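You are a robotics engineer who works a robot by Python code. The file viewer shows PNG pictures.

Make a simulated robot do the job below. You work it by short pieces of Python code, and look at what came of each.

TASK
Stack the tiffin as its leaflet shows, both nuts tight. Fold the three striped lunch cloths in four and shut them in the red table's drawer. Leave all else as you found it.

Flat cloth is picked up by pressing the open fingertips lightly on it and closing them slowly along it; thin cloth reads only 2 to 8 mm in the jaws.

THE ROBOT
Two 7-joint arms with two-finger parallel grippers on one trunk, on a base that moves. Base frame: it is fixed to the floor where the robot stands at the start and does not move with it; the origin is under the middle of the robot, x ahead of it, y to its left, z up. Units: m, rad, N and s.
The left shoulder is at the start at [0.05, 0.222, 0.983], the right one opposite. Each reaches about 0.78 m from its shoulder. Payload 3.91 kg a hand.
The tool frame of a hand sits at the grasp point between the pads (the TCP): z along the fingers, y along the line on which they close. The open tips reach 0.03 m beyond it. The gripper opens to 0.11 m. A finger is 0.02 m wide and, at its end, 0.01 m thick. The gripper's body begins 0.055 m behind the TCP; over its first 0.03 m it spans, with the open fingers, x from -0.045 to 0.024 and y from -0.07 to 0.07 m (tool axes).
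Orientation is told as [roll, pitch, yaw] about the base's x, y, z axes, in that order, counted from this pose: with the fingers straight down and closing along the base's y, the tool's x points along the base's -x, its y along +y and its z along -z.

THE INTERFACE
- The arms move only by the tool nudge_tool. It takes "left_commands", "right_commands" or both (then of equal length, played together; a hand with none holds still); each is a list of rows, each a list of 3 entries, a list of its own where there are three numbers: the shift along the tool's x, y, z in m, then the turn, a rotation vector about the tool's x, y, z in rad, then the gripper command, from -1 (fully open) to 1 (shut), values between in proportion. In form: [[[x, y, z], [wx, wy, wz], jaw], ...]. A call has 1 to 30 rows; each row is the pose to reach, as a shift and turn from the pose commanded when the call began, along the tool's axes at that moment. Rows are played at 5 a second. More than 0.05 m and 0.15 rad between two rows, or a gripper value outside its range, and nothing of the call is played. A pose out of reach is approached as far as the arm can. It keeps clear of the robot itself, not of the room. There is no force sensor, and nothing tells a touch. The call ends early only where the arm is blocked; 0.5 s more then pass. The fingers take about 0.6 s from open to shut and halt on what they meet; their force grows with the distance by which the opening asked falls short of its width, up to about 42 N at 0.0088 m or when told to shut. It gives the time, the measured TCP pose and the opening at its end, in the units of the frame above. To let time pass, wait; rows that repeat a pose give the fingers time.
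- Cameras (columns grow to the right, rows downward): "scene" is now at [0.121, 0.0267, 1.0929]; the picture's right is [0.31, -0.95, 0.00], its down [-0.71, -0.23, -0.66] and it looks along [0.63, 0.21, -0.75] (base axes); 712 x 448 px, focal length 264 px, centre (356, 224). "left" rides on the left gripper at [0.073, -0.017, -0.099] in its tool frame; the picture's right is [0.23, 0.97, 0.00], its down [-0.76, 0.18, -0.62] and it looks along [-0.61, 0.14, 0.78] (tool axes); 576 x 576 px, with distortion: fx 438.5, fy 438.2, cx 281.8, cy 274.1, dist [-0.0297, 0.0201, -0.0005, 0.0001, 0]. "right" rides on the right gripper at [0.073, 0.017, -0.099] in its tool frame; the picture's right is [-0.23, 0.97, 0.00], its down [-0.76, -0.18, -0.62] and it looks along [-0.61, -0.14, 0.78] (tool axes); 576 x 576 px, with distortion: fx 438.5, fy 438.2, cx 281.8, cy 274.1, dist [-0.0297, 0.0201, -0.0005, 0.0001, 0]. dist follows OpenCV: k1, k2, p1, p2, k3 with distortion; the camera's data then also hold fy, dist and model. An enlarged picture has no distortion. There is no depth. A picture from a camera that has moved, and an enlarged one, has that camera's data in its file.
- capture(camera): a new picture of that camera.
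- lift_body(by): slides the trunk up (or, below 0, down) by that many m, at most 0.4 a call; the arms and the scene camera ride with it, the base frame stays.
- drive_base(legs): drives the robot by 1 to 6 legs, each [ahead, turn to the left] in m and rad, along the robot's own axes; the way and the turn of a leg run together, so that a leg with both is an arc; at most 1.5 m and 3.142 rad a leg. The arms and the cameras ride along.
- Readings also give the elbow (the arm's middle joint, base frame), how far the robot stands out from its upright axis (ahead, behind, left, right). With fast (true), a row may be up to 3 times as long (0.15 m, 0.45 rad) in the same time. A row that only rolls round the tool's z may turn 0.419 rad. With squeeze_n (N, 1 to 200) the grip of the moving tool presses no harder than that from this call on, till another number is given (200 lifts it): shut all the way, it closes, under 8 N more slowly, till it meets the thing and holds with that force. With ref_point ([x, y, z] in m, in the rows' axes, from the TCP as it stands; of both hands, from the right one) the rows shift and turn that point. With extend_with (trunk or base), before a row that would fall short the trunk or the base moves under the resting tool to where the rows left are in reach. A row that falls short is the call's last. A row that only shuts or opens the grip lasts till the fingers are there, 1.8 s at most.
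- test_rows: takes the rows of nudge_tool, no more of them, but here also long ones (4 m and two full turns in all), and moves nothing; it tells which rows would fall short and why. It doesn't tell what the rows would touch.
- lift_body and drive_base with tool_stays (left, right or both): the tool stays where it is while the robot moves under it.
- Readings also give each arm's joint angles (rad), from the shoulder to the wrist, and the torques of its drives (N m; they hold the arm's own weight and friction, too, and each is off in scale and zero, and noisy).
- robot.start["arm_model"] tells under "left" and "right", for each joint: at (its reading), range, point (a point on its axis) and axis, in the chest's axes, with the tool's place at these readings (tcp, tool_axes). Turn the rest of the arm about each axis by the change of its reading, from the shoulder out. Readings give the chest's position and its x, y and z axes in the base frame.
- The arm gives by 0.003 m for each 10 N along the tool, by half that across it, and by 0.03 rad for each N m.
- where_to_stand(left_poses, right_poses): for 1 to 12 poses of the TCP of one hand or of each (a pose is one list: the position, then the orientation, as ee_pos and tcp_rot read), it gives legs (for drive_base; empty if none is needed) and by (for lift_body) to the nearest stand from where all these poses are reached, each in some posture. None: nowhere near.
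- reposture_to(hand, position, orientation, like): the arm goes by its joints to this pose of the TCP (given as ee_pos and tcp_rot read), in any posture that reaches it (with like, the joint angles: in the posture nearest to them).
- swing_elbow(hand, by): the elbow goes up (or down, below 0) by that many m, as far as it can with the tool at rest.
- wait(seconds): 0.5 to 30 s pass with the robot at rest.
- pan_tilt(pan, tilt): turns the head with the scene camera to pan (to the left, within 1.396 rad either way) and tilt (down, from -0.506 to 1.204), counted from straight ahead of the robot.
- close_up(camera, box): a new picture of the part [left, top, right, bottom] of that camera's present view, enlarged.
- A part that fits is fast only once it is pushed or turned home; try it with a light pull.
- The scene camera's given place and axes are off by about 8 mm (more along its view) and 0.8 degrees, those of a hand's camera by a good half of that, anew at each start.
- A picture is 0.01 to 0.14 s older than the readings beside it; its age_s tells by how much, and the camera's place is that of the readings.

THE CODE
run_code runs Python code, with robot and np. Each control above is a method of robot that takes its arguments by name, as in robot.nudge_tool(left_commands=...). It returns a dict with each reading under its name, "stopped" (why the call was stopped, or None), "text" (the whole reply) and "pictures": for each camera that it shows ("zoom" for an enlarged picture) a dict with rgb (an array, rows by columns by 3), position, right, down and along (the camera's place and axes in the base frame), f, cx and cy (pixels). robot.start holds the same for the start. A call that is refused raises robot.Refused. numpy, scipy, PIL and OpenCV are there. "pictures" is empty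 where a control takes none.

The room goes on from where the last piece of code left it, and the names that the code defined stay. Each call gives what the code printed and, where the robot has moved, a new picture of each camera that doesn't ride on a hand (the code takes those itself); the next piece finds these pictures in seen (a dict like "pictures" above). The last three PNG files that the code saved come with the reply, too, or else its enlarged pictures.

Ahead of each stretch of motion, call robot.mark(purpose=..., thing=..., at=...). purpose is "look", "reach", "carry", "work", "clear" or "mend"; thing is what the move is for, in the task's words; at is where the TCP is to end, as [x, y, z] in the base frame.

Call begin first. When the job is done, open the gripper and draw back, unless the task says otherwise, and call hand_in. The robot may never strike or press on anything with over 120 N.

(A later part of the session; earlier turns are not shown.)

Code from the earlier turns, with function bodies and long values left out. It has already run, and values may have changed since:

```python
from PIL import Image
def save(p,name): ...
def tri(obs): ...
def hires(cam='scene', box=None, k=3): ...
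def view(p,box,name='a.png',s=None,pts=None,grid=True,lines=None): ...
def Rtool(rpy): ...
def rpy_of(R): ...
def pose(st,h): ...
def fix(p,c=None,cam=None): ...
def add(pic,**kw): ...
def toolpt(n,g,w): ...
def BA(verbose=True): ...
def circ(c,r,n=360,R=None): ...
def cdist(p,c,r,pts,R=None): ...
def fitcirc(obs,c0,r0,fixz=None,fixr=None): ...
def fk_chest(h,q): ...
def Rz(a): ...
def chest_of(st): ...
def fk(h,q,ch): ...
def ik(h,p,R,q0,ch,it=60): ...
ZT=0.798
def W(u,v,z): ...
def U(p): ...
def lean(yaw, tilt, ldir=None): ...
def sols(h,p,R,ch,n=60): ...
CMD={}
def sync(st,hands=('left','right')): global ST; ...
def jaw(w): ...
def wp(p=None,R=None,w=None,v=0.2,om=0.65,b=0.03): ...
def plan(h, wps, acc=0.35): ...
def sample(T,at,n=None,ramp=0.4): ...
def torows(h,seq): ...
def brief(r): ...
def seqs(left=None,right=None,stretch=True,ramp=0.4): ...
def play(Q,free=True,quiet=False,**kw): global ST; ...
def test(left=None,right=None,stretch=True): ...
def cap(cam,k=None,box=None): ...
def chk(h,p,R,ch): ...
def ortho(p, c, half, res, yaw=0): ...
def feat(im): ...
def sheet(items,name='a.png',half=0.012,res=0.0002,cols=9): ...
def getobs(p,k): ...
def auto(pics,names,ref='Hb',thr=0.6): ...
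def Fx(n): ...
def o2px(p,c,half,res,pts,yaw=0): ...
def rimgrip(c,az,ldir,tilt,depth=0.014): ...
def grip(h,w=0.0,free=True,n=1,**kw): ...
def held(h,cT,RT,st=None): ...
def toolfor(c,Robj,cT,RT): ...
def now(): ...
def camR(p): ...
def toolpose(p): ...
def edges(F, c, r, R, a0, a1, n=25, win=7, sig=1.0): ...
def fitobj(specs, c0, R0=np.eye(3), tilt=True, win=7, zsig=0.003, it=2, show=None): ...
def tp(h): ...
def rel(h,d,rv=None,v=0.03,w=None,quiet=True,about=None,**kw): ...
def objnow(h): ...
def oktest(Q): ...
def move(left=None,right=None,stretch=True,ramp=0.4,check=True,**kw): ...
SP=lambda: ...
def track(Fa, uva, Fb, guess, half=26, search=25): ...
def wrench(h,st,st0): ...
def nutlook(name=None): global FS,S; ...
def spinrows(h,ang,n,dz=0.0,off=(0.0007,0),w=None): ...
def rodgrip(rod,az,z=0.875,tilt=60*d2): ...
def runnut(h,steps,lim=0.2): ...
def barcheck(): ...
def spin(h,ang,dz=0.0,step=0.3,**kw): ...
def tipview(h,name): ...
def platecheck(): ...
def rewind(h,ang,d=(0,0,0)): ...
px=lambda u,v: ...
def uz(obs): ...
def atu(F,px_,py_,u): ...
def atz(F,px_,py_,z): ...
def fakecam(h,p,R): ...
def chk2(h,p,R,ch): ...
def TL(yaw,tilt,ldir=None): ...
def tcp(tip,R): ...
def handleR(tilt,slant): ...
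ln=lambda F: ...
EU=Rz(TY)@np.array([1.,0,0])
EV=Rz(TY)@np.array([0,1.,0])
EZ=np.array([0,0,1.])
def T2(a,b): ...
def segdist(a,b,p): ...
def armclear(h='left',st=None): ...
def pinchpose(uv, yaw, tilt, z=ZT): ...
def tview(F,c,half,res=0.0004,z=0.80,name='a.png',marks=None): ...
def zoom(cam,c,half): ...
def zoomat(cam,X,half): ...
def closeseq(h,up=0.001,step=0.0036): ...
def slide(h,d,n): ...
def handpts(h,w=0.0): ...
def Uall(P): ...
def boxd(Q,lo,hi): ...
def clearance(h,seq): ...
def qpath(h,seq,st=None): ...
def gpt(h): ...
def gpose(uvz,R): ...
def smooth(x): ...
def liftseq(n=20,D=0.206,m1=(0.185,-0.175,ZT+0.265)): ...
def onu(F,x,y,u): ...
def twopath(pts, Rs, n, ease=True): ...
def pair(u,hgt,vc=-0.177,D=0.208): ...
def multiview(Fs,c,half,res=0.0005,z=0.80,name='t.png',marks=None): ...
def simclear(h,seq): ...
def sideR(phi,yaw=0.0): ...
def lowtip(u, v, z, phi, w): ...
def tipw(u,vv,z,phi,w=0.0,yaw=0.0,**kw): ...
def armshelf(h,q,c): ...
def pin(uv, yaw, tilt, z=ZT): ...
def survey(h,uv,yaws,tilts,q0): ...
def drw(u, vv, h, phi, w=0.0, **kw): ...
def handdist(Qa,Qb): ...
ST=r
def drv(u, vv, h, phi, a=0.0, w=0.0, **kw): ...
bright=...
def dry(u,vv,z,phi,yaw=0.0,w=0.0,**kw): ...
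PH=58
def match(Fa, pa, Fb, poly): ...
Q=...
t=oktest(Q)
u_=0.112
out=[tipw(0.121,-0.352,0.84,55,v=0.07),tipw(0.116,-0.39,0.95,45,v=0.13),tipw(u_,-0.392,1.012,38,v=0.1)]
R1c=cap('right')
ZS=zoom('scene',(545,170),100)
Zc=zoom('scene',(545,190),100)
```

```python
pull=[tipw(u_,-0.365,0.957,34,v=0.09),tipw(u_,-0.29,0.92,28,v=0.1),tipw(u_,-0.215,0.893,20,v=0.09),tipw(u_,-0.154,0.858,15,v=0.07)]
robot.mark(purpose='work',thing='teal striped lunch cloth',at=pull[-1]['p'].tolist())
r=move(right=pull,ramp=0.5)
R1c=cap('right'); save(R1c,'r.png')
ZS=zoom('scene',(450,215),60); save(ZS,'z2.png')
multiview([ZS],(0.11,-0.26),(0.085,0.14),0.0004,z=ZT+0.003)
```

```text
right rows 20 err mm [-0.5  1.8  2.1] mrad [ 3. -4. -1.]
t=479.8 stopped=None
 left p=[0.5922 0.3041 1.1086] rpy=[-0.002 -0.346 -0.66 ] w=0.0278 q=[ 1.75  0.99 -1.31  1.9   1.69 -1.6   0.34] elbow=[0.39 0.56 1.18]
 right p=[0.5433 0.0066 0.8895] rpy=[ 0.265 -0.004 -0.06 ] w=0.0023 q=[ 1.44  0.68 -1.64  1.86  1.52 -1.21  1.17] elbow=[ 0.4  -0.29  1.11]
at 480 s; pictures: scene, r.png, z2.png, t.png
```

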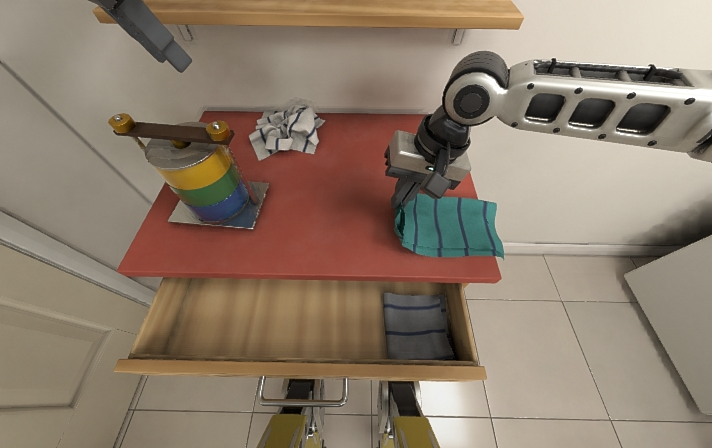

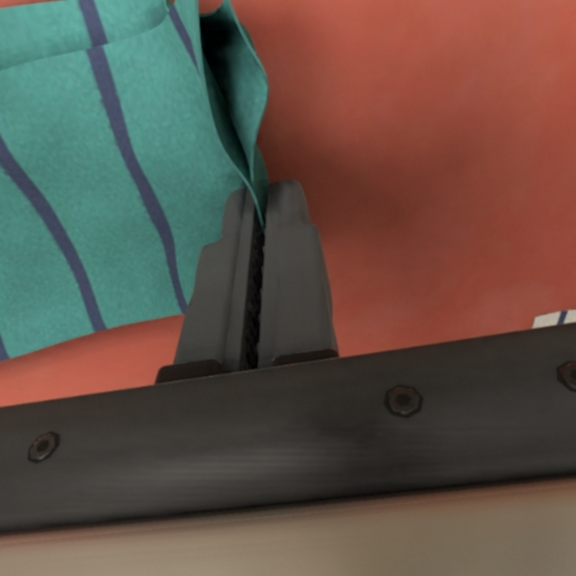

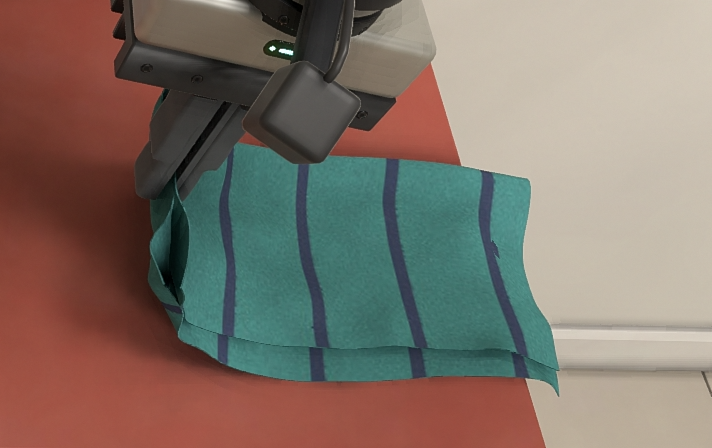

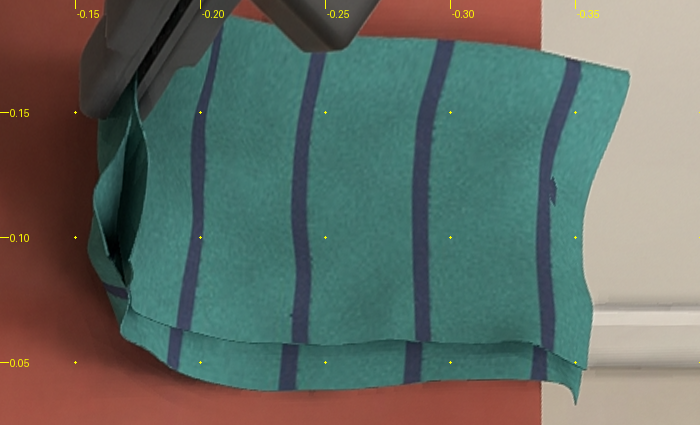

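```python
u_=0.110
arc=[tipw(u_,-0.1455,0.858,15,v=0.03,b=0.002),tipw(u_,-0.19,0.88,25,v=0.09),tipw(u_,-0.258,0.876,40,v=0.1),tipw(u_,-0.314,0.848,53,v=0.08),tipw(u_,-0.341,0.823,58,v=0.05)]
Q=seqs(right=arc[:1],ramp=0.2); r=play(Q,quiet=True)
r=move(right=arc[1:],ramp=0.5)
ZR=zoom('right',(220,170),170); save(ZR,'z.png')
ZS=zoom('scene',(470,225),42); save(ZS,'z2.png')
multiview([ZS],(0.11,-0.29),(0.09,0.1),0.0003,z=ZT+0.005)
```

```text
right rows 18 err mm [-0.1  0.5  1.2] mrad [-7. -2. -6.]
t=484.9 stopped=None
 left p=[0.5922 0.3042 1.1086] rpy=[-0.002 -0.346 -0.66 ] w=0.0278 q=[ 1.75  0.99 -1.31  1.9   1.69 -1.6   0.34] elbow=[0.39 0.56 1.18]
 right p=[ 0.5296 -0.1991  0.8403] rpy=[ 1.005 -0.002 -0.065] w=0.0023 q=[ 0.91  1.19 -1.36  1.4   2.51 -1.15 -0.27] elbow=[ 0.26 -0.38  1.07]
at 485 s; pictures: scene, z.png, z2.png, t.png
```

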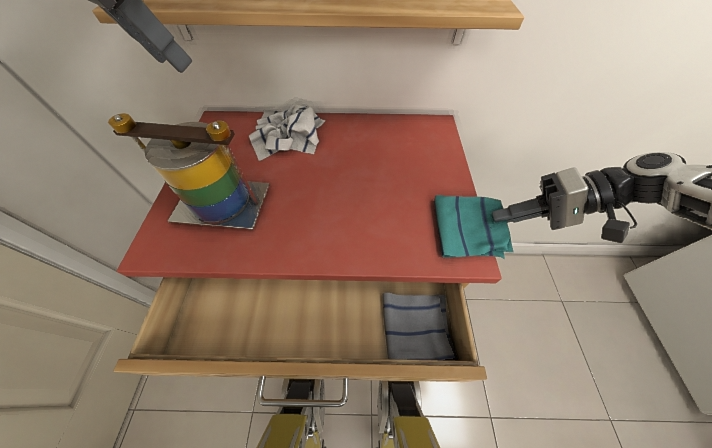

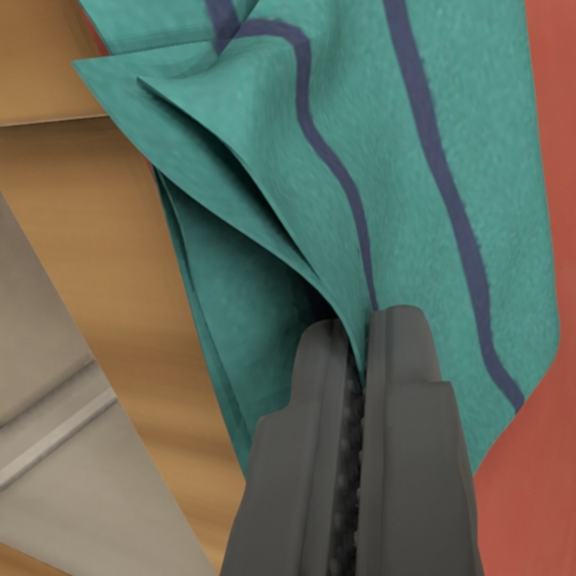

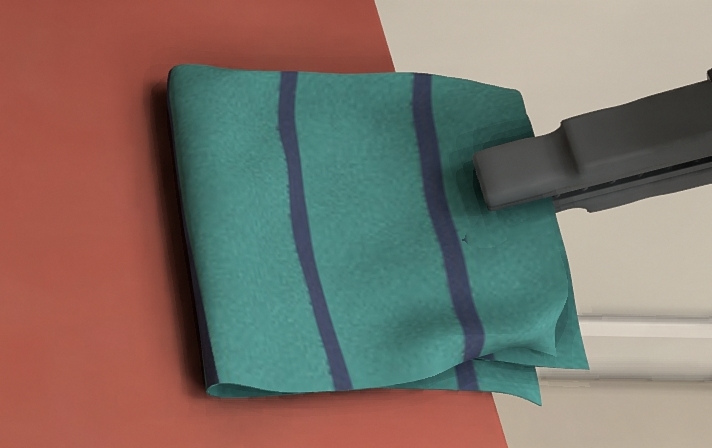

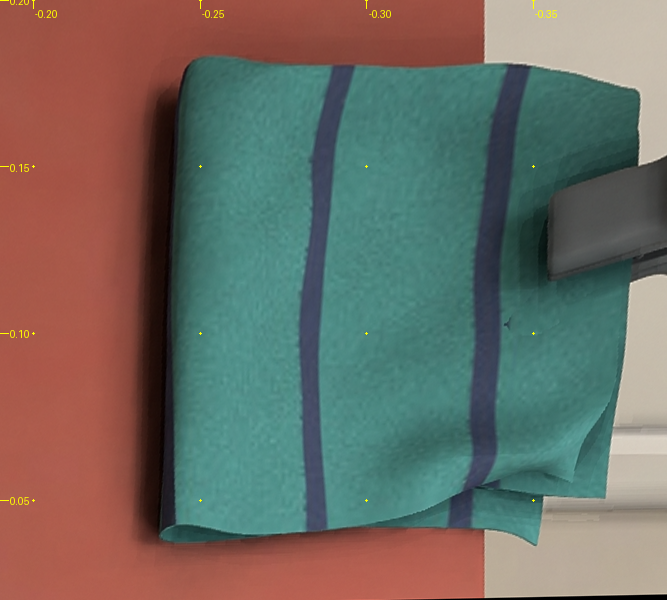

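```python
PH=58
k0=wp(*lowtip(u_,-0.342,0.821,PH,0.014),v=0.03,b=0.003); k0['wv']=0.04
path=[k0,wp(*lowtip(u_,-0.370,0.816,PH,0.035),v=0.045,b=0.007),wp(*lowtip(u_,-0.373,0.771,PH,0.055),v=0.06,b=0.008),wp(*lowtip(u_,-0.345,0.772,PH,0.055),v=0.04)]
robot.mark(purpose='reach',thing='teal striped lunch cloth',at=path[-1]['p'].tolist())
r=move(right=path,ramp=0.3)
ZR=zoom('right',(260,170),170); save(ZR,'z.png')
ZS=zoom('scene',(470,225),42); save(ZS,'z2.png')
```

```text
right rows 13 err mm [-1.1 -1.1  0.1] mrad [4. 1. 1.]
t=487.8 stopped=None
 left p=[0.5922 0.3042 1.1086] rpy=[-0.002 -0.346 -0.66 ] w=0.0278 q=[ 1.75  0.99 -1.31  1.9   1.69 -1.6   0.34] elbow=[0.39 0.56 1.18]
 right p=[ 0.5292 -0.1902  0.8115] rpy=[ 1.016  0.001 -0.058] w=0.0554 q=[ 0.87  1.12 -1.39  1.34  2.53 -1.13 -0.34] elbow=[ 0.27 -0.38  1.05]
at 488 s; pictures: scene, z.png, z2.png
```

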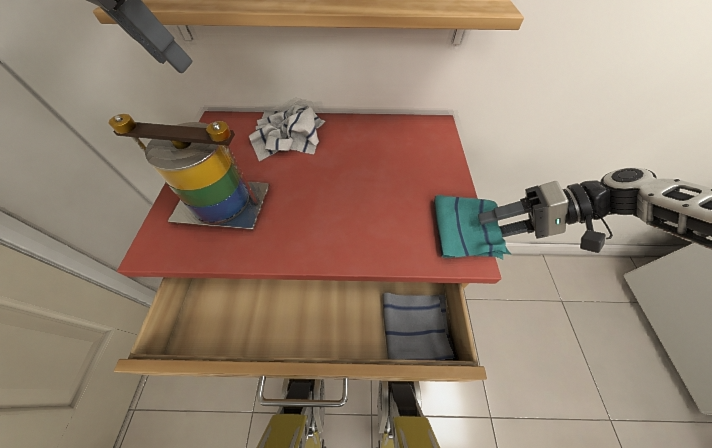

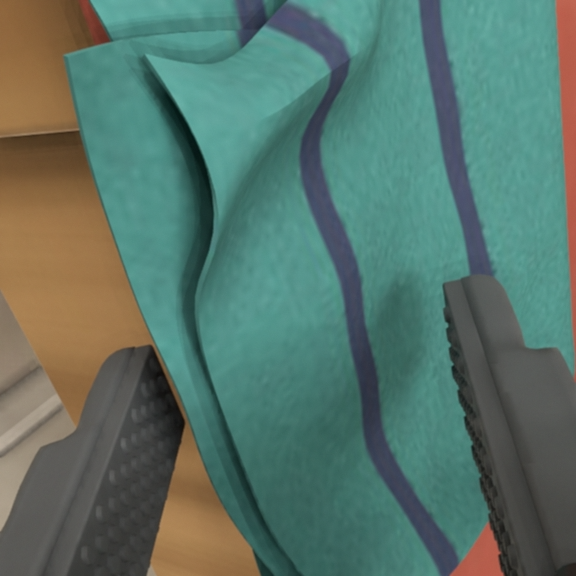

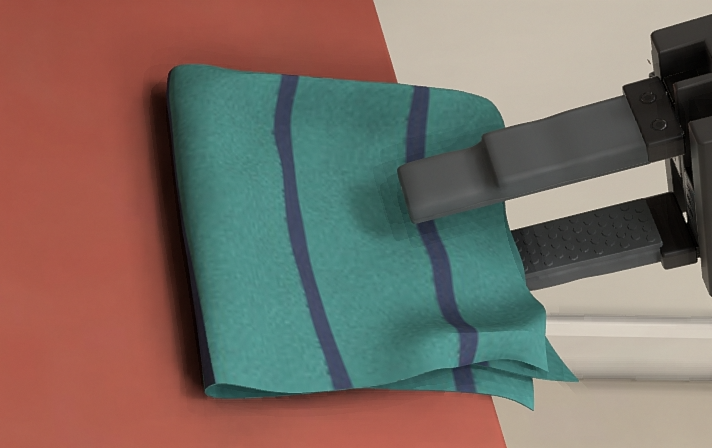

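```python
seq=[lowtip(u_,-0.3415,0.774,PH,0.053),lowtip(u_,-0.3408,0.780,PH,0.048),lowtip(u_,-0.3412,0.786,PH,0.042),lowtip(u_,-0.3425,0.792,PH,0.035),lowtip(u_,-0.3435,0.797,PH,0.027),lowtip(u_,-0.3435,0.80,PH,0.018),lowtip(u_,-0.3435,0.802,PH,0.01),(lowtip(u_,-0.3435,0.803,PH,0.004)[0],sideR(PH),0.0)]
r=play({'right':seq})
ZR=zoom('right',(240,190),100); save(ZR,'z.png')
ZS=zoom('scene',(470,225),42); save(ZS,'z2.png')
```

```text
right rows 8 err mm [ 1.5  1.7 -0.3] mrad [ 3. -0. -0.]
t=490.0 stopped=None
 left p=[0.5922 0.3043 1.1085] rpy=[-0.002 -0.346 -0.66 ] w=0.0278 q=[ 1.75  0.99 -1.31  1.9   1.69 -1.6   0.34] elbow=[0.39 0.56 1.18]
 right p=[ 0.5311 -0.1994  0.8205] rpy=[ 1.015  0.    -0.059] w=0.0036 q=[ 0.88  1.14 -1.37  1.33  2.53 -1.16 -0.33] elbow=[ 0.27 -0.38  1.06]
at 490 s; pictures: scene, z.png, z2.png
```

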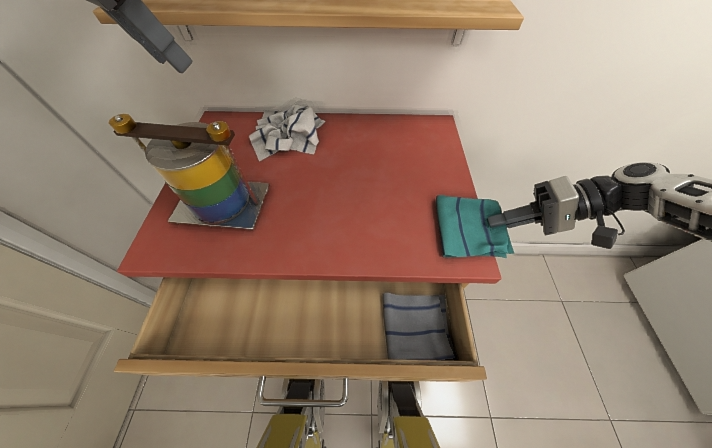

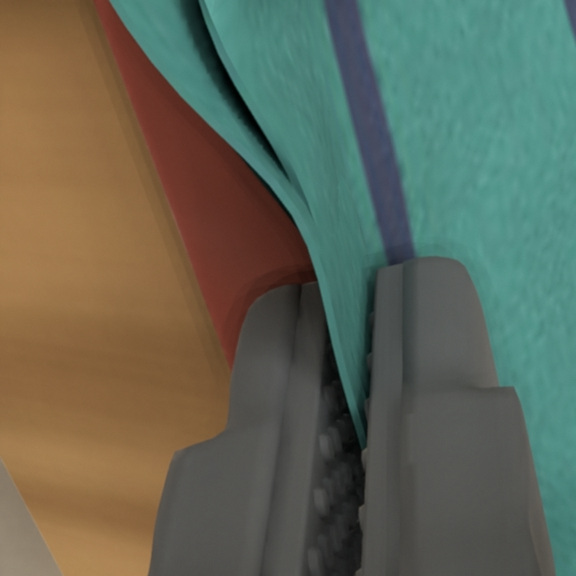

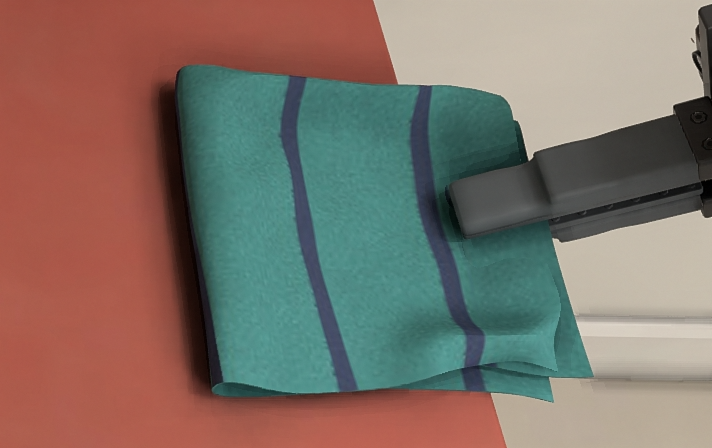

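```python
up=[tipw(u_,-0.337,0.83,55,v=0.06),tipw(0.10,-0.27,0.90,38,v=0.11),tipw(0.07,-0.20,0.935,26,v=0.11)]
robot.mark(purpose='carry',thing='teal striped lunch cloth',at=dry(-0.055,-0.088,0.699,0)['p'].tolist())
r=move(right=up,ramp=0.5)
R1c=cap('right'); save(R1c,'r.png')
ZS=zoomat('scene',W(0.07,-0.2,0.885),62); save(ZS,'z2.png')
```

```text
right rows 14 err mm [ 0.4  0.5 -0.4] mrad [ 1. -3.  0.]
t=493.1 stopped=None
 left p=[0.5923 0.3042 1.1085] rpy=[-0.002 -0.346 -0.66 ] w=0.0278 q=[ 1.75  0.99 -1.31  1.9   1.69 -1.6   0.34] elbow=[0.39 0.56 1.18]
 right p=[ 0.4992 -0.0436  0.9619] rpy=[ 0.455 -0.003 -0.059] w=0.0035 q=[ 1.44  1.03 -1.46  2.11  1.73 -1.2   1.05] elbow=[ 0.32 -0.36  1.13]
at 493 s; pictures: scene, r.png, z2.png
```

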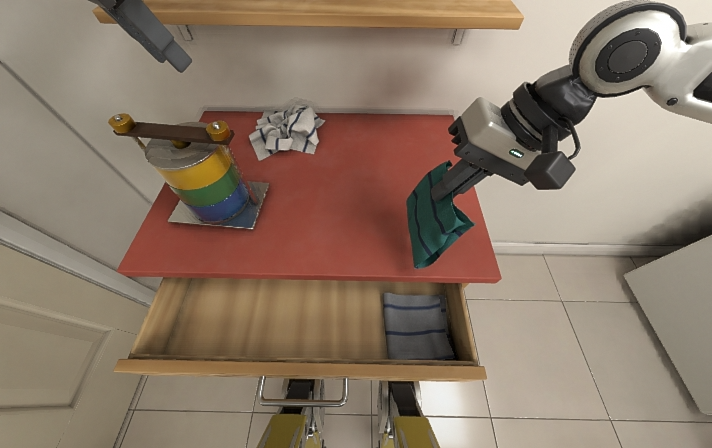

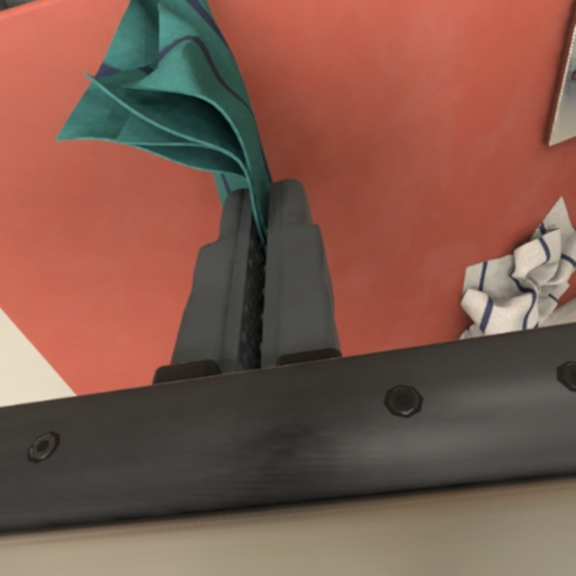

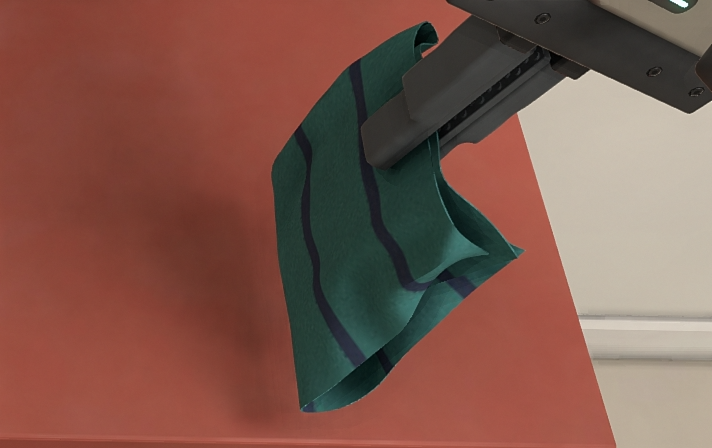

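```python
ins=[dry(-0.055,0.02,0.925,0,0.8,v=0.15,b=0.025),dry(-0.062,0.035,0.84,-8,0.8,v=0.09,b=0.01),dry(-0.059,0.033,0.80,-10,0.4,v=0.06,om=0.55,b=0.01),dry(-0.055,0.018,0.775,-12,0.0,v=0.06,om=0.55,b=0.01),
     dry(-0.055,-0.03,0.748,-15,v=0.07),dry(-0.055,-0.068,0.722,-10,v=0.06)]
Q=seqs(right=ins,ramp=0.5); print(clearance('right',Q['right']),qpath('right',Q['right']),handdist(Q['right'],[(*CMD['left'],0.03)]*len(Q['right'])))
t=oktest(Q); print(t)
if 'short' not in t:
    r=play(Q)
    R1c=cap('right'); save(R1c,'r.png')
    ZS=zoom('scene',(345,325),45); Image.fromarray(bright(ZS['rgb'])).save('z2.png')
```

```text
{'shelf': 0.205, 'tiffin': 0.104, 'table': 0.01, 'wall': 0.352, 'front': 0.055} maxe=0.0002 qmin=[ 1.33 -0.3  -2.09  1.58  1.26 -1.51  1.06] qmax=[ 1.62  1.   -1.47  2.17  1.72 -1.21  1.96] end=[ 1.33 -0.02 -2.09  1.81  1.26 -1.31  1.96] 0.103
every row is in reach
right rows 32 err mm [-1.8 -1.1 -0.7] mrad [-6.  3.  1.]
t=500.4 stopped=None
 left p=[0.5923 0.3044 1.1089] rpy=[-0.004 -0.346 -0.66 ] w=0.0278 q=[ 1.75  0.99 -1.31  1.9   1.69 -1.6   0.34] elbow=[0.38 0.56 1.18]
 right p=[0.3811 0.1125 0.7512] rpy=[-0.181  0.003 -0.058] w=0.0035 q=[ 1.35 -0.03 -2.11  1.82  1.27 -1.3   1.97] elbow=[ 0.46 -0.1   1.07]
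at 501 s; pictures: scene, r.png, z2.png
```

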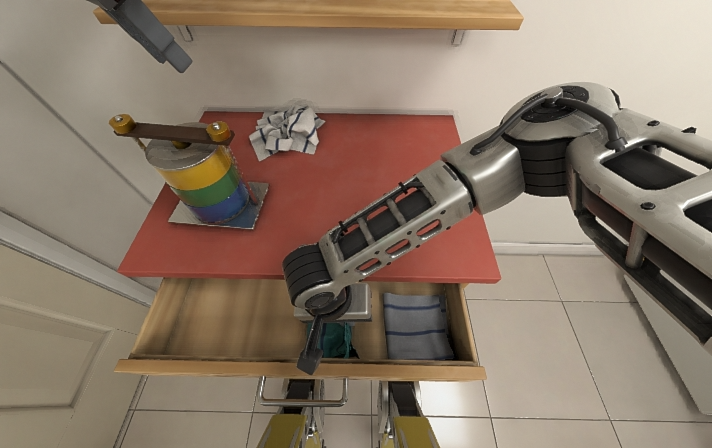

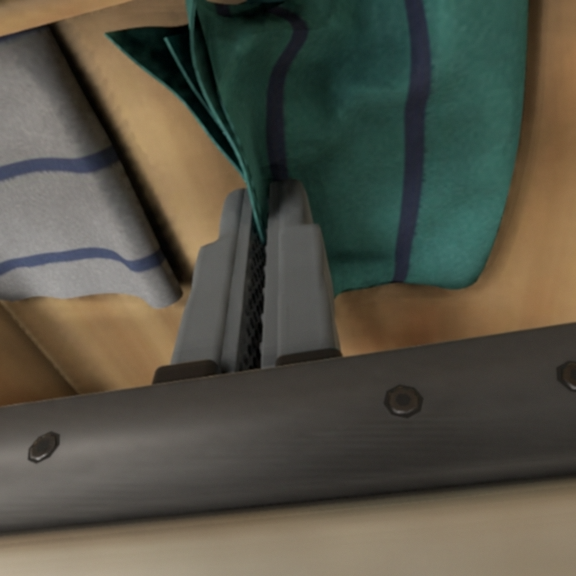

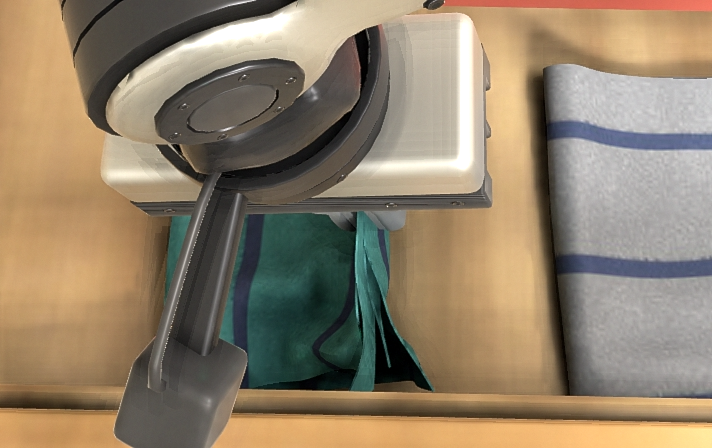

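```python
r=move(right=[dry(-0.055,-0.080,0.707,8,v=0.05,b=0.005),dry(-0.055,-0.084,0.699,17,v=0.03)],ramp=0.3)
robot.mark(purpose='clear',thing='teal striped lunch cloth',at=dry(-0.04,-0.09,0.86,10)['p'].tolist())
k=dry(-0.055,-0.085,0.703,17,w=0.022,v=0.03,b=0.002); k['wv']=0.05
r=move(right=[k,dry(-0.055,-0.098,0.728,17,w=0.024,v=0.05,b=0.01),dry(-0.052,-0.10,0.80,12,w=0.026,v=0.13,b=0.03),dry(-0.03,-0.10,0.86,8,0.1,w=0.026,v=0.13)],ramp=0.3)
R1c=cap('right'); save(R1c,'r.png')
ZS=zoom('scene',(345,325),45); Image.fromarray(bright(ZS['rgb'])).save('z2.png')
```

```text
right rows 7 err mm [-2.  -1.4  0.8] mrad [0. 2. 4.]
t=503.1 stopped=None
 left p=[0.5923 0.3042 1.109 ] rpy=[-0.002 -0.346 -0.66 ] w=0.0278 q=[ 1.75  0.99 -1.31  1.9   1.69 -1.6   0.34] elbow=[0.38 0.56 1.18]
 right p=[0.3791 0.0821 0.7289] rpy=[ 0.297  0.002 -0.055] w=0.0035 q=[ 1.27  0.38 -2.18  2.04  0.8  -0.83  1.97] elbow=[ 0.43 -0.22  1.05]
right rows 12 err mm [-0.3 -1.7  1.6] mrad [ 0. -2. -1.]
t=505.9 stopped=None
 left p=[0.5923 0.3042 1.1089] rpy=[-0.002 -0.346 -0.66 ] w=0.0278 q=[ 1.75  0.99 -1.31  1.9   1.69 -1.6   0.34] elbow=[0.38 0.56 1.18]
 right p=[0.4055 0.069  0.8917] rpy=[ 0.14  -0.002  0.04 ] w=0.0254 q=[ 1.71  0.4  -1.96  2.25  1.44 -1.09  1.75] elbow=[ 0.45 -0.23  1.18]
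at 506 s; pictures: scene, r.png, z2.png
```

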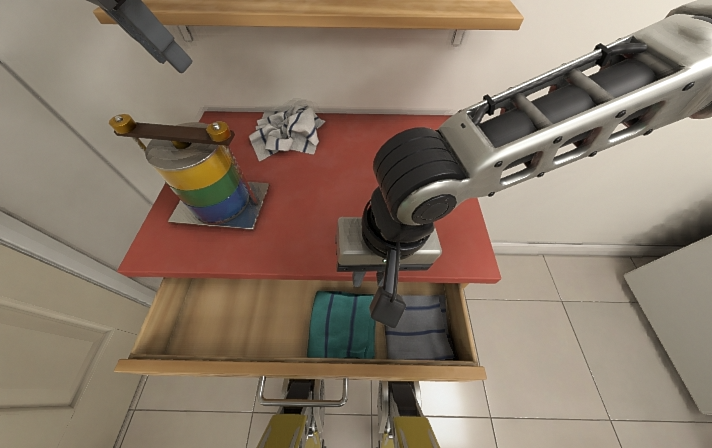

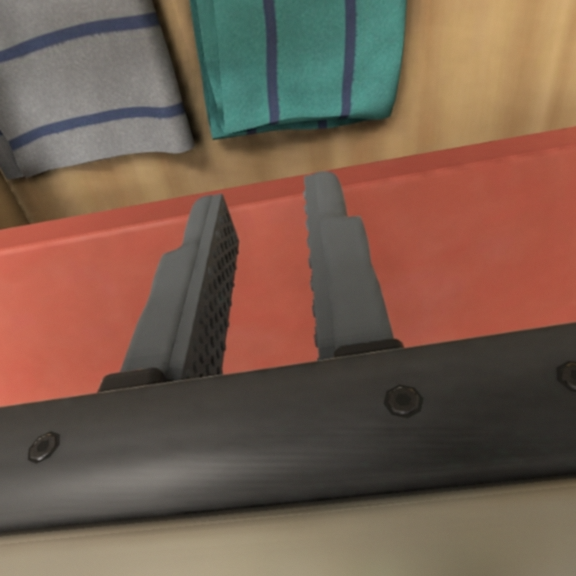

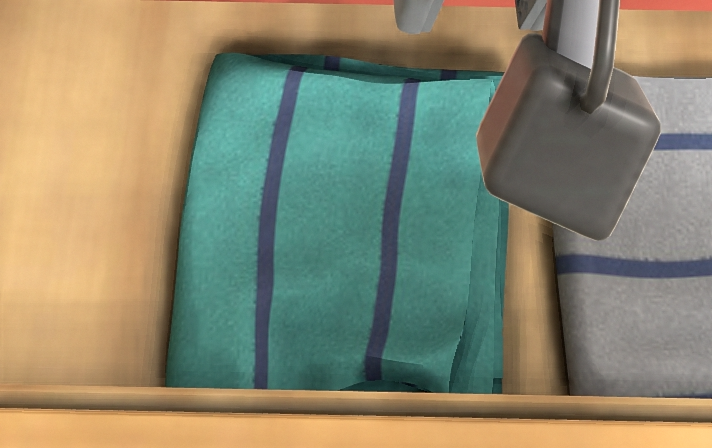

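```python
gpr=[0.3205,0.037]; YW=0.45; TI=np.radians(38)
pr,Rr=pinchpose(gpr,YW,TI,ZT+0.002)
path=[wp(W(0.12,-0.08,0.915),TL(0.3,np.radians(20)),0.025,v=0.2,b=0.05),wp(pr+EZ*0.05-EU*0.04-EV*0.025,Rr,0.025,v=0.2,b=0.03),wp(pr+EZ*0.025,Rr,0.025,v=0.11)]
Q=seqs(right=path,ramp=0.5); print(clearance('right',Q['right']),qpath('right',Q['right']+[(pr,Rr,0)]),handdist(Q['right'],[(*CMD['left'],0.03)]*len(Q['right'])),min(simclear('right',Q['right'])))
t=oktest({'right':Q['right']+[(pr-EZ*0.003,Rr,0.025)]}); print(t)
if 'short' not in t:
    robot.mark(purpose='reach',thing='white striped lunch cloth',at=pr.tolist())
    r=play(Q); stR=ST
    ZR=zoomat('right',W(*gpr,0.8),110); save(ZR,'z.png')
    tview(ZR,(0.33,0.04),0.04,0.00012,0.7995,'t.png',marks=[gpr])
    ZS=zoom('scene',(345,325),45); Image.fromarray(bright(ZS['rgb'])).save('z2.png')
```

```text
{'shelf': 0.076, 'tiffin': 0.054, 'table': 0.056, 'wall': 0.122, 'front': 0.133} maxe=0.0002 qmin=[ 1.39 -0.2  -2.    0.72  1.09 -1.12  0.79] qmax=[ 1.79  0.4  -1.95  2.24  1.44 -0.64  1.73] end=[ 1.39 -0.2  -1.99  0.72  1.25 -0.64  0.79] 0.108 0.09
every row is in reach
right rows 14 err mm [-0.4  0.7 -1.9] mrad [ 1.  1. -4.]
t=509.0 stopped=None
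 left p=[0.5923 0.3041 1.109 ] rpy=[-0.002 -0.346 -0.66 ] w=0.0278 q=[ 1.75  0.99 -1.31  1.9   1.69 -1.6   0.34] elbow=[0.38 0.56 1.18]
 right p=[0.753  0.1875 0.853 ] rpy=[ 0.002 -0.663  0.386] w=0.0254 q=[ 1.44 -0.17 -1.96  0.79  1.25 -0.68  0.81] elbow=[ 0.46 -0.06  1.1 ]
at 509 s; pictures: scene, z.png, t.png, z2.png
```

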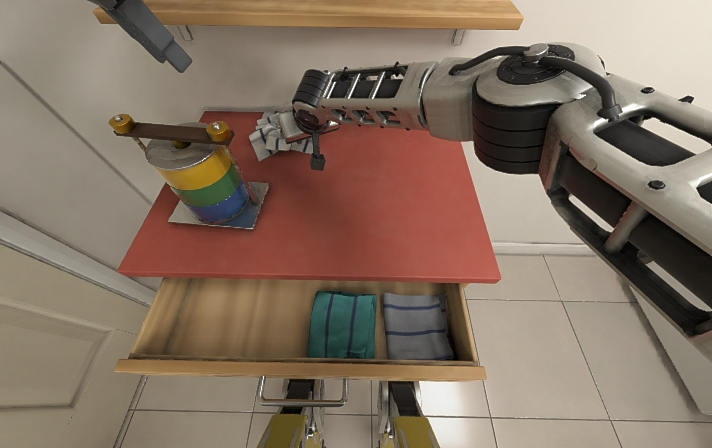

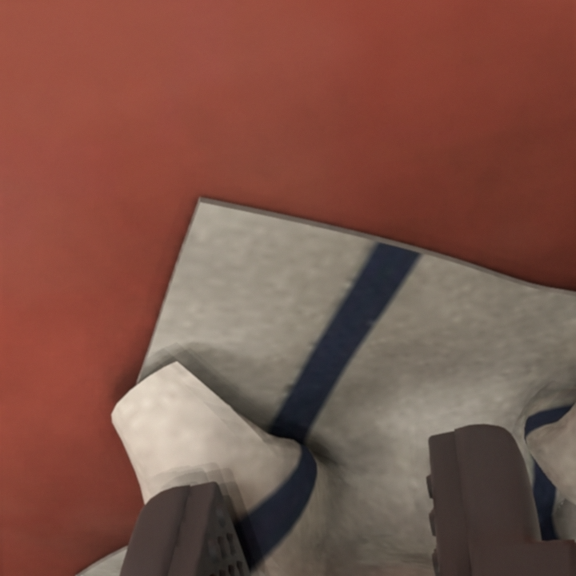

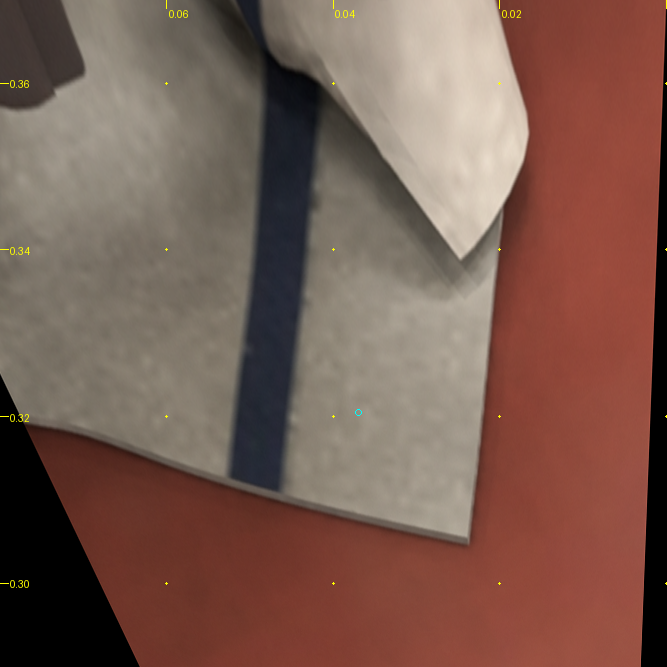

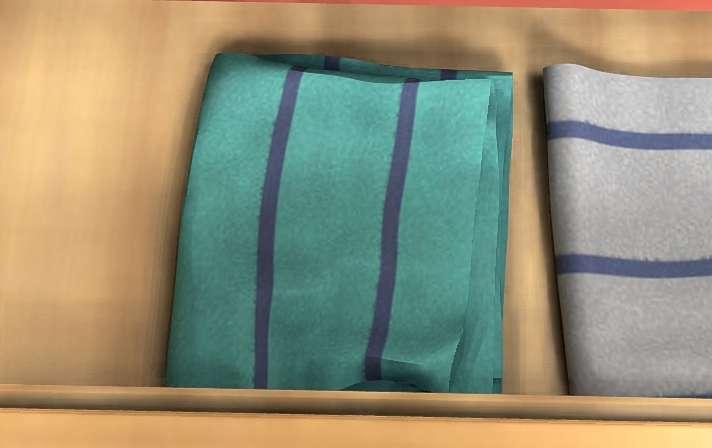

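```python
pr,Rr=pinchpose([0.319,0.0375],YW,TI,ZT+0.001)
r=move(right=[wp(pr,Rr,0.025,v=0.035)],free=False,ramp=0.3)
Fw=wrench('right',ST,stR); print(np.round(Fw,2))
Za=zoom('right',(275,200),110); save(Za,'z.png')
```

```text
right rows 5 err mm [2.3 1.4 2.6] mrad [ 1. -3. -4.]
t=510.4 stopped=None
 left p=[0.592  0.3049 1.1078] rpy=[-0.002 -0.345 -0.661] w=0.0278 q=[ 1.75  0.99 -1.31  1.9   1.69 -1.6   0.34] elbow=[0.38 0.56 1.18]
 right p=[0.7542 0.1888 0.8315] rpy=[ 0.    -0.667  0.387] w=0.0254 q=[ 1.38 -0.2  -1.97  0.71  1.24 -0.65  0.79] elbow=[ 0.45 -0.05  1.08]
[-1.08 -0.1   4.67 -0.07  0.   -0.08]
at 510 s; pictures: scene, z.png
```

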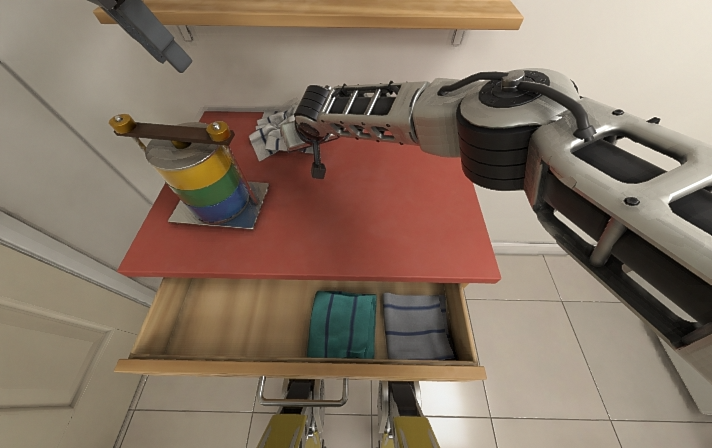

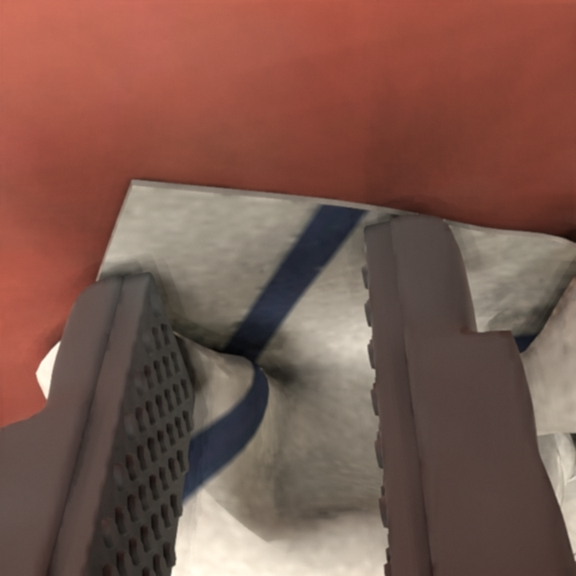

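```python
q=closeseq('right',up=0.0012)
r=play({'right':q,'left':slide('left',-EU*0.02-EV*0.008,len(q))},free=('left',))
Zb=zoom('right',(275,200),110); save(Zb,'z.png')
```

```text
right rows 6 err mm [1.8 0.2 1.9] mrad [ 5. -1. -2.]
left rows 6 err mm [-0.2  1.  -1.2] mrad [-1. -1. -1.]
t=512.1 stopped=None
 left p=[0.5716 0.2983 1.1073] rpy=[-0.002 -0.345 -0.661] w=0.0278 q=[ 1.76  1.01 -1.29  1.98  1.71 -1.61  0.4 ] elbow=[0.38 0.57 1.18]
 right p=[0.7537 0.1876 0.832 ] rpy=[ 0.005 -0.666  0.386] w=0.0037 q=[ 1.38 -0.2  -1.96  0.72  1.23 -0.65  0.79] elbow=[ 0.46 -0.05  1.08]
at 512 s; pictures: scene, z.png
```

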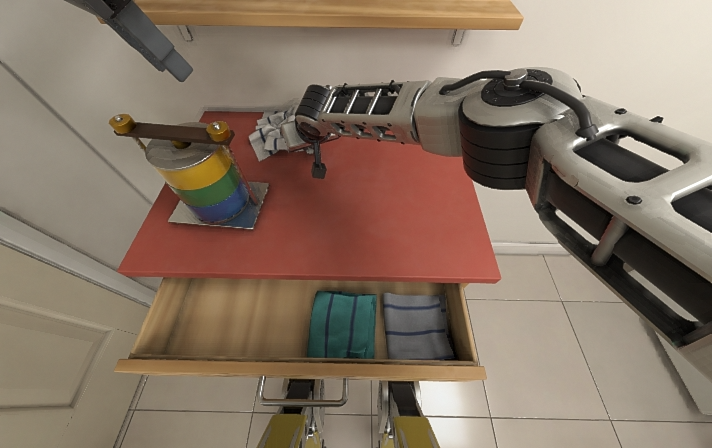

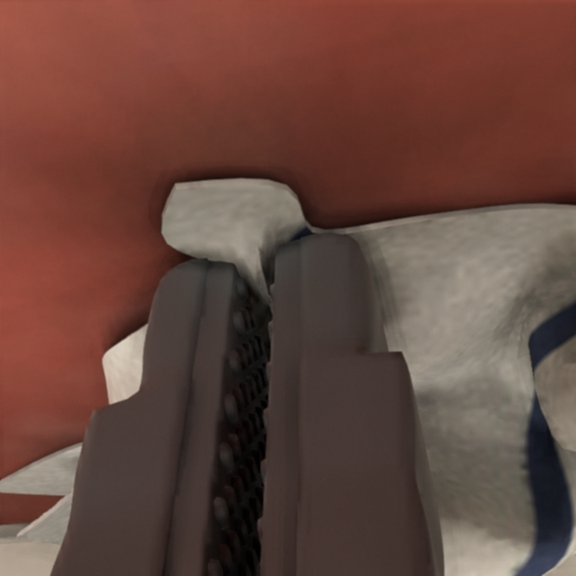

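```python
pa=pinchpose([0.312,0.015],0.45,np.radians(38),ZT+0.018); pa2=pinchpose([0.28,-0.09],0.55,np.radians(33),ZT+0.02); pb=pinchpose([0.19,-0.20],0.5,np.radians(27),ZT+0.02); pc=pinchpose([0.085,-0.28],0.45,np.radians(18),ZT+0.009)
rgt=[wp(*pa,0.0,v=0.08,b=0.012),wp(*pa2,0.0,v=0.13,b=0.05),wp(*pb,0.0,v=0.14,b=0.05),wp(*pc,0.0,v=0.13)]
lft=[wp(W(0.05,0.07,1.08),TL(-0.65,np.radians(14)),0.026,v=0.06,b=0.04),wp(W(0.04,0.0,0.93),TL(-0.8,np.radians(15)),0.026,v=0.12)]
Q=seqs(left=lft,right=rgt,ramp=0.5)
for h in Q: print(h,clearance(h,Q[h]),qpath(h,Q[h]),min(simclear(h,Q[h])))
hd=handdist(Q['right'],Q['left']); print(hd)
t=oktest(Q); print(t)
if 'short' not in t and hd>0.05:
    robot.mark(purpose='work',thing='white striped lunch cloth',at=pc[0].tolist())
    r=play(Q)
    L1=cap('left'); R1c=cap('right'); Image.fromarray(np.hstack([L1['rgb'],R1c['rgb']])).save('h.png')
    S1=cap('scene',3,[280,100,517,290]); tview(fix(S1),(0.2,-0.15),(0.21,0.21),0.0005,0.80,'t.png')
```

```text
left {'shelf': 0.14, 'tiffin': 0.068, 'table': 0.179, 'wall': 0.287, 'front': 0.197} maxe=0.0002 qmin=[ 1.47  0.7  -1.58  1.98  1.28 -1.63  0.4 ] qmax=[ 1.76  1.01 -1.29  2.29  1.75 -1.37  0.78] end=[ 1.47  0.7  -1.58  2.27  1.28 -1.37  0.78] 0.1
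right {'shelf': 0.089, 'tiffin': 0.054, 'table': 0.033, 'wall': 0.127, 'front': 0.14} maxe=0.0001 qmin=[ 1.39 -0.18 -2.25  0.76  1.05 -0.86  0.81] qmax=[ 1.74  0.96 -1.97  2.16  1.22 -0.65  0.95] end=[ 1.74  0.96 -2.25  2.16  1.05 -0.86  0.94] 0.09
0.12
every row is in reach
left rows 19 err mm [ 0.6 -0.5 -0.3] mrad [-6. -5.  8.]
right rows 19 err mm [ 2.5  0.7 -0.4] mrad [ 4. -7.  4.]
t=516.2 stopped=None
 left p=[0.482  0.1701 0.9297] rpy=[ 0.    -0.27  -0.851] w=0.0267 q=[ 1.47  0.7  -1.59  2.26  1.26 -1.36  0.8 ] elbow=[0.45 0.49 1.12]
 right p=[ 0.5122 -0.1109  0.8385] rpy=[ 0.001 -0.322  0.395] w=0.0016 q=[ 1.65  1.   -2.14  2.15  1.04 -0.91  0.89] elbow=[ 0.33 -0.36  1.15]
at 516 s; pictures: scene, h.png, t.png
```

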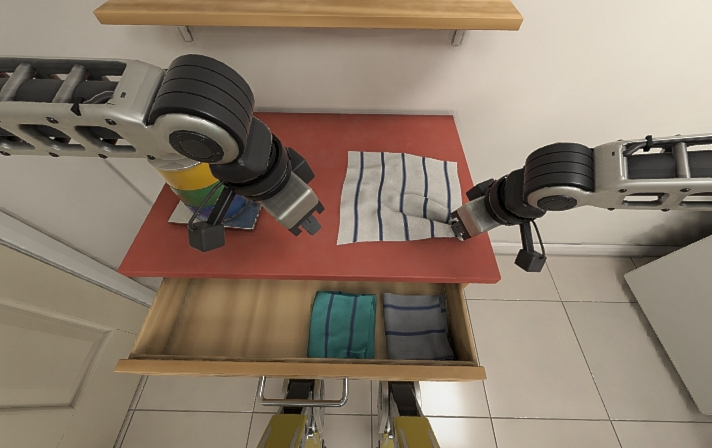

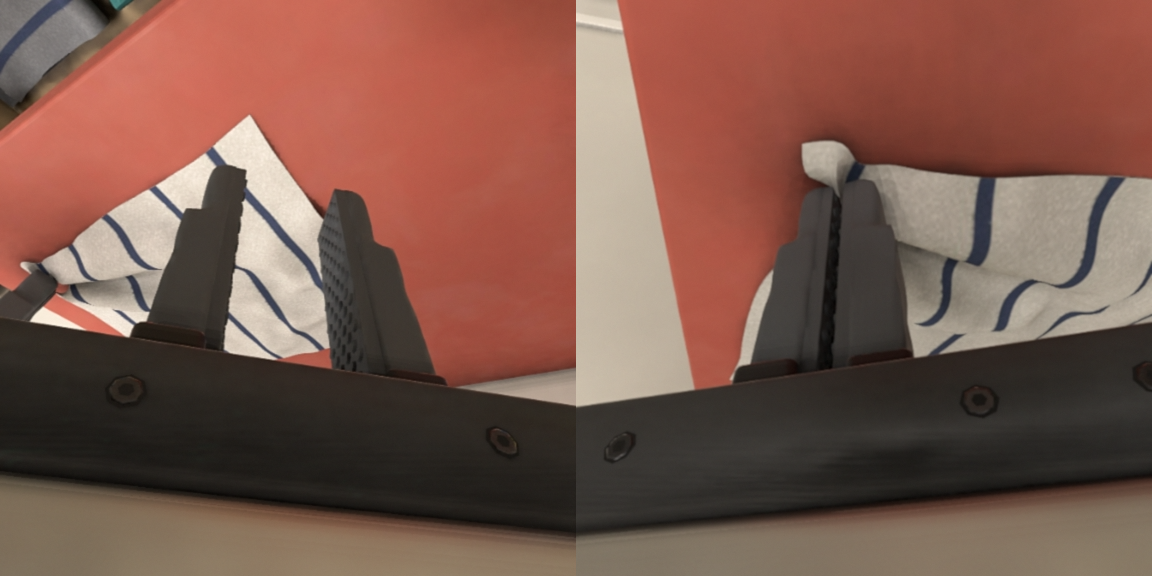

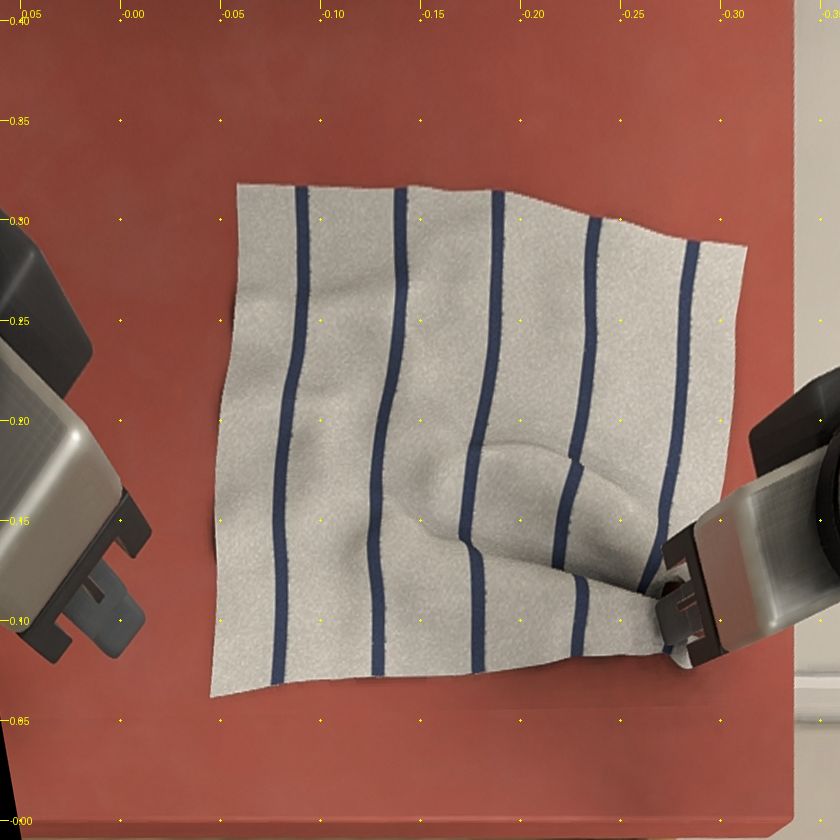

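```python
FL=fix(L1); cL=atz(FL,250,115,ZT+0.0012); print(np.round(cL,4))
cn=(cL[:2]+np.array([0.0618,-0.0452]))/2; az=np.radians(-42)
gp=cn+0.020*np.array([np.cos(az),np.sin(az)])
pg,Rg=pinchpose(gp,az,np.radians(15),ZT-0.0003)
Q=seqs(left=[wp(pg+EZ*0.025,Rg,0.026,v=0.12,b=0.02),wp(pg+EZ*0.008,Rg,0.026,v=0.05,b=0.003),wp(pg,Rg,0.026,v=0.025)],ramp=0.4)
print(clearance('left',Q['left']),min(simclear('left',Q['left'])))
t=oktest(Q); print(t)
if 'short' not in t:
    robot.mark(purpose='reach',thing='white striped lunch cloth',at=pg.tolist())
    stF=ST; r=play(Q,free=False); print(np.round(wrench('left',ST,stF),2))
    Za=zoom('left',(290,170),110); save(Za,'z.png')
```

```text
[ 0.0629 -0.0447  0.7992]
{'shelf': 0.205, 'tiffin': 0.072, 'table': 0.078, 'wall': 0.32, 'front': 0.14} 0.076
every row is in reach
left rows 10 err mm [-2.  -0.6  3.1] mrad [ 1.  5. -9.]
t=518.6 stopped=None
 left p=[0.5142 0.1086 0.8327] rpy=[-0.003 -0.257 -0.8  ] w=0.0240 q=[ 1.3   0.44 -1.72  1.93  1.06 -1.24  0.84] elbow=[0.47 0.43 1.07]
 right p=[ 0.5124 -0.1108  0.8386] rpy=[ 0.001 -0.322  0.395] w=0.0016 q=[ 1.66  1.   -2.14  2.15  1.04 -0.91  0.89] elbow=[ 0.34 -0.36  1.15]
[ 0.63  0.56  1.75 -0.12  0.09 -0.06]
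at 519 s; pictures: scene, z.png
```

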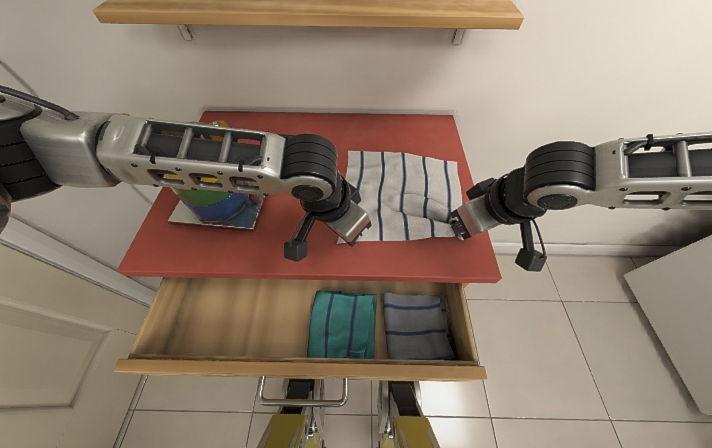

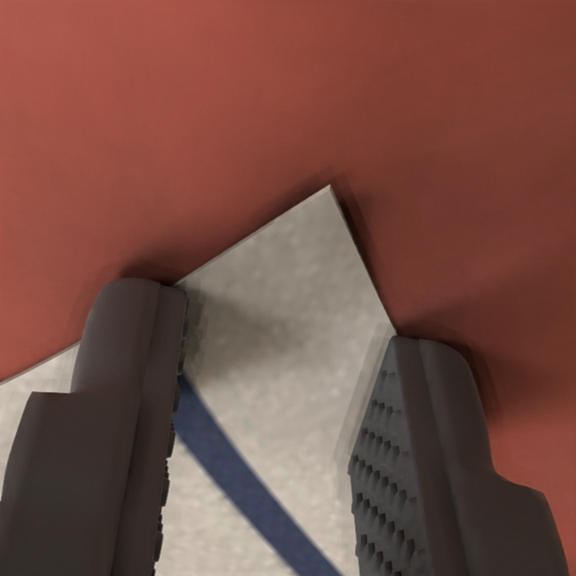

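```python
p0,R0=CMD['left']; d=0.0055*(EU*np.cos(az-0.1)+EV*np.sin(az-0.1))
r=move(left=[wp(p0+EZ*0.008,R0,0.026,v=0.03,b=0.003),wp(p0+EZ*0.008+d,R0,0.026,v=0.03,b=0.003),wp(p0+d,R0,0.026,v=0.02)],free=False,ramp=0.2)
print(np.round(wrench('left',ST,stF),2))
Za=zoom('left',(290,170),110)
e=(pose(ST,'left')[0]-CMD['left'][0])[2]
if e>0.0012:
    q=closeseq('left',up=0.001)
    r=play({'left':q,'right':slide('right',EV*0.011,len(q))},free=False)
Zb=zoom('left',(290,170),110); Image.fromarray(np.hstack([Za['rgb'],Zb['rgb']])).save('z.png')
print(gpt('left'),gpt('right'),np.linalg.norm(gpt('left')-gpt('right')))
```

```text
left rows 6 err mm [-2.6 -0.9  2.9] mrad [ 2.  2. -7.]
t=520.0 stopped=None
 left p=[0.517  0.104  0.8325] rpy=[ 0.    -0.259 -0.799] w=0.0258 q=[ 1.3   0.42 -1.71  1.91  1.06 -1.24  0.83] elbow=[0.47 0.42 1.06]
 right p=[ 0.5124 -0.1108  0.8389] rpy=[ 0.001 -0.322  0.395] w=0.0016 q=[ 1.66  1.   -2.14  2.15  1.04 -0.91  0.89] elbow=[ 0.34 -0.36  1.15]
[ 0.51  0.1   3.46 -0.06  0.22 -0.05]
left rows 7 err mm [-2.1 -1.   2. ] mrad [ 2.  2. -4.]
right rows 7 err mm [-0.7 -2.   0.6] mrad [0. 0. 0.]
t=521.6 stopped=None
 left p=[0.5175 0.1039 0.8326] rpy=[ 0.    -0.259 -0.796] w=0.0019 q=[ 1.3   0.42 -1.71  1.91  1.06 -1.24  0.83] elbow=[0.47 0.42 1.06]
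 right p=[ 0.5121 -0.1019  0.8391] rpy=[ 0.001 -0.322  0.395] w=0.0016 q=[ 1.64  0.97 -2.13  2.15  1.03 -0.92  0.93] elbow=[ 0.34 -0.36  1.14]
[ 0.0834 -0.0647  0.8042] [ 0.0904 -0.2667  0.8123] 0.20231156269081402
at 522 s; pictures: scene, z.png
```

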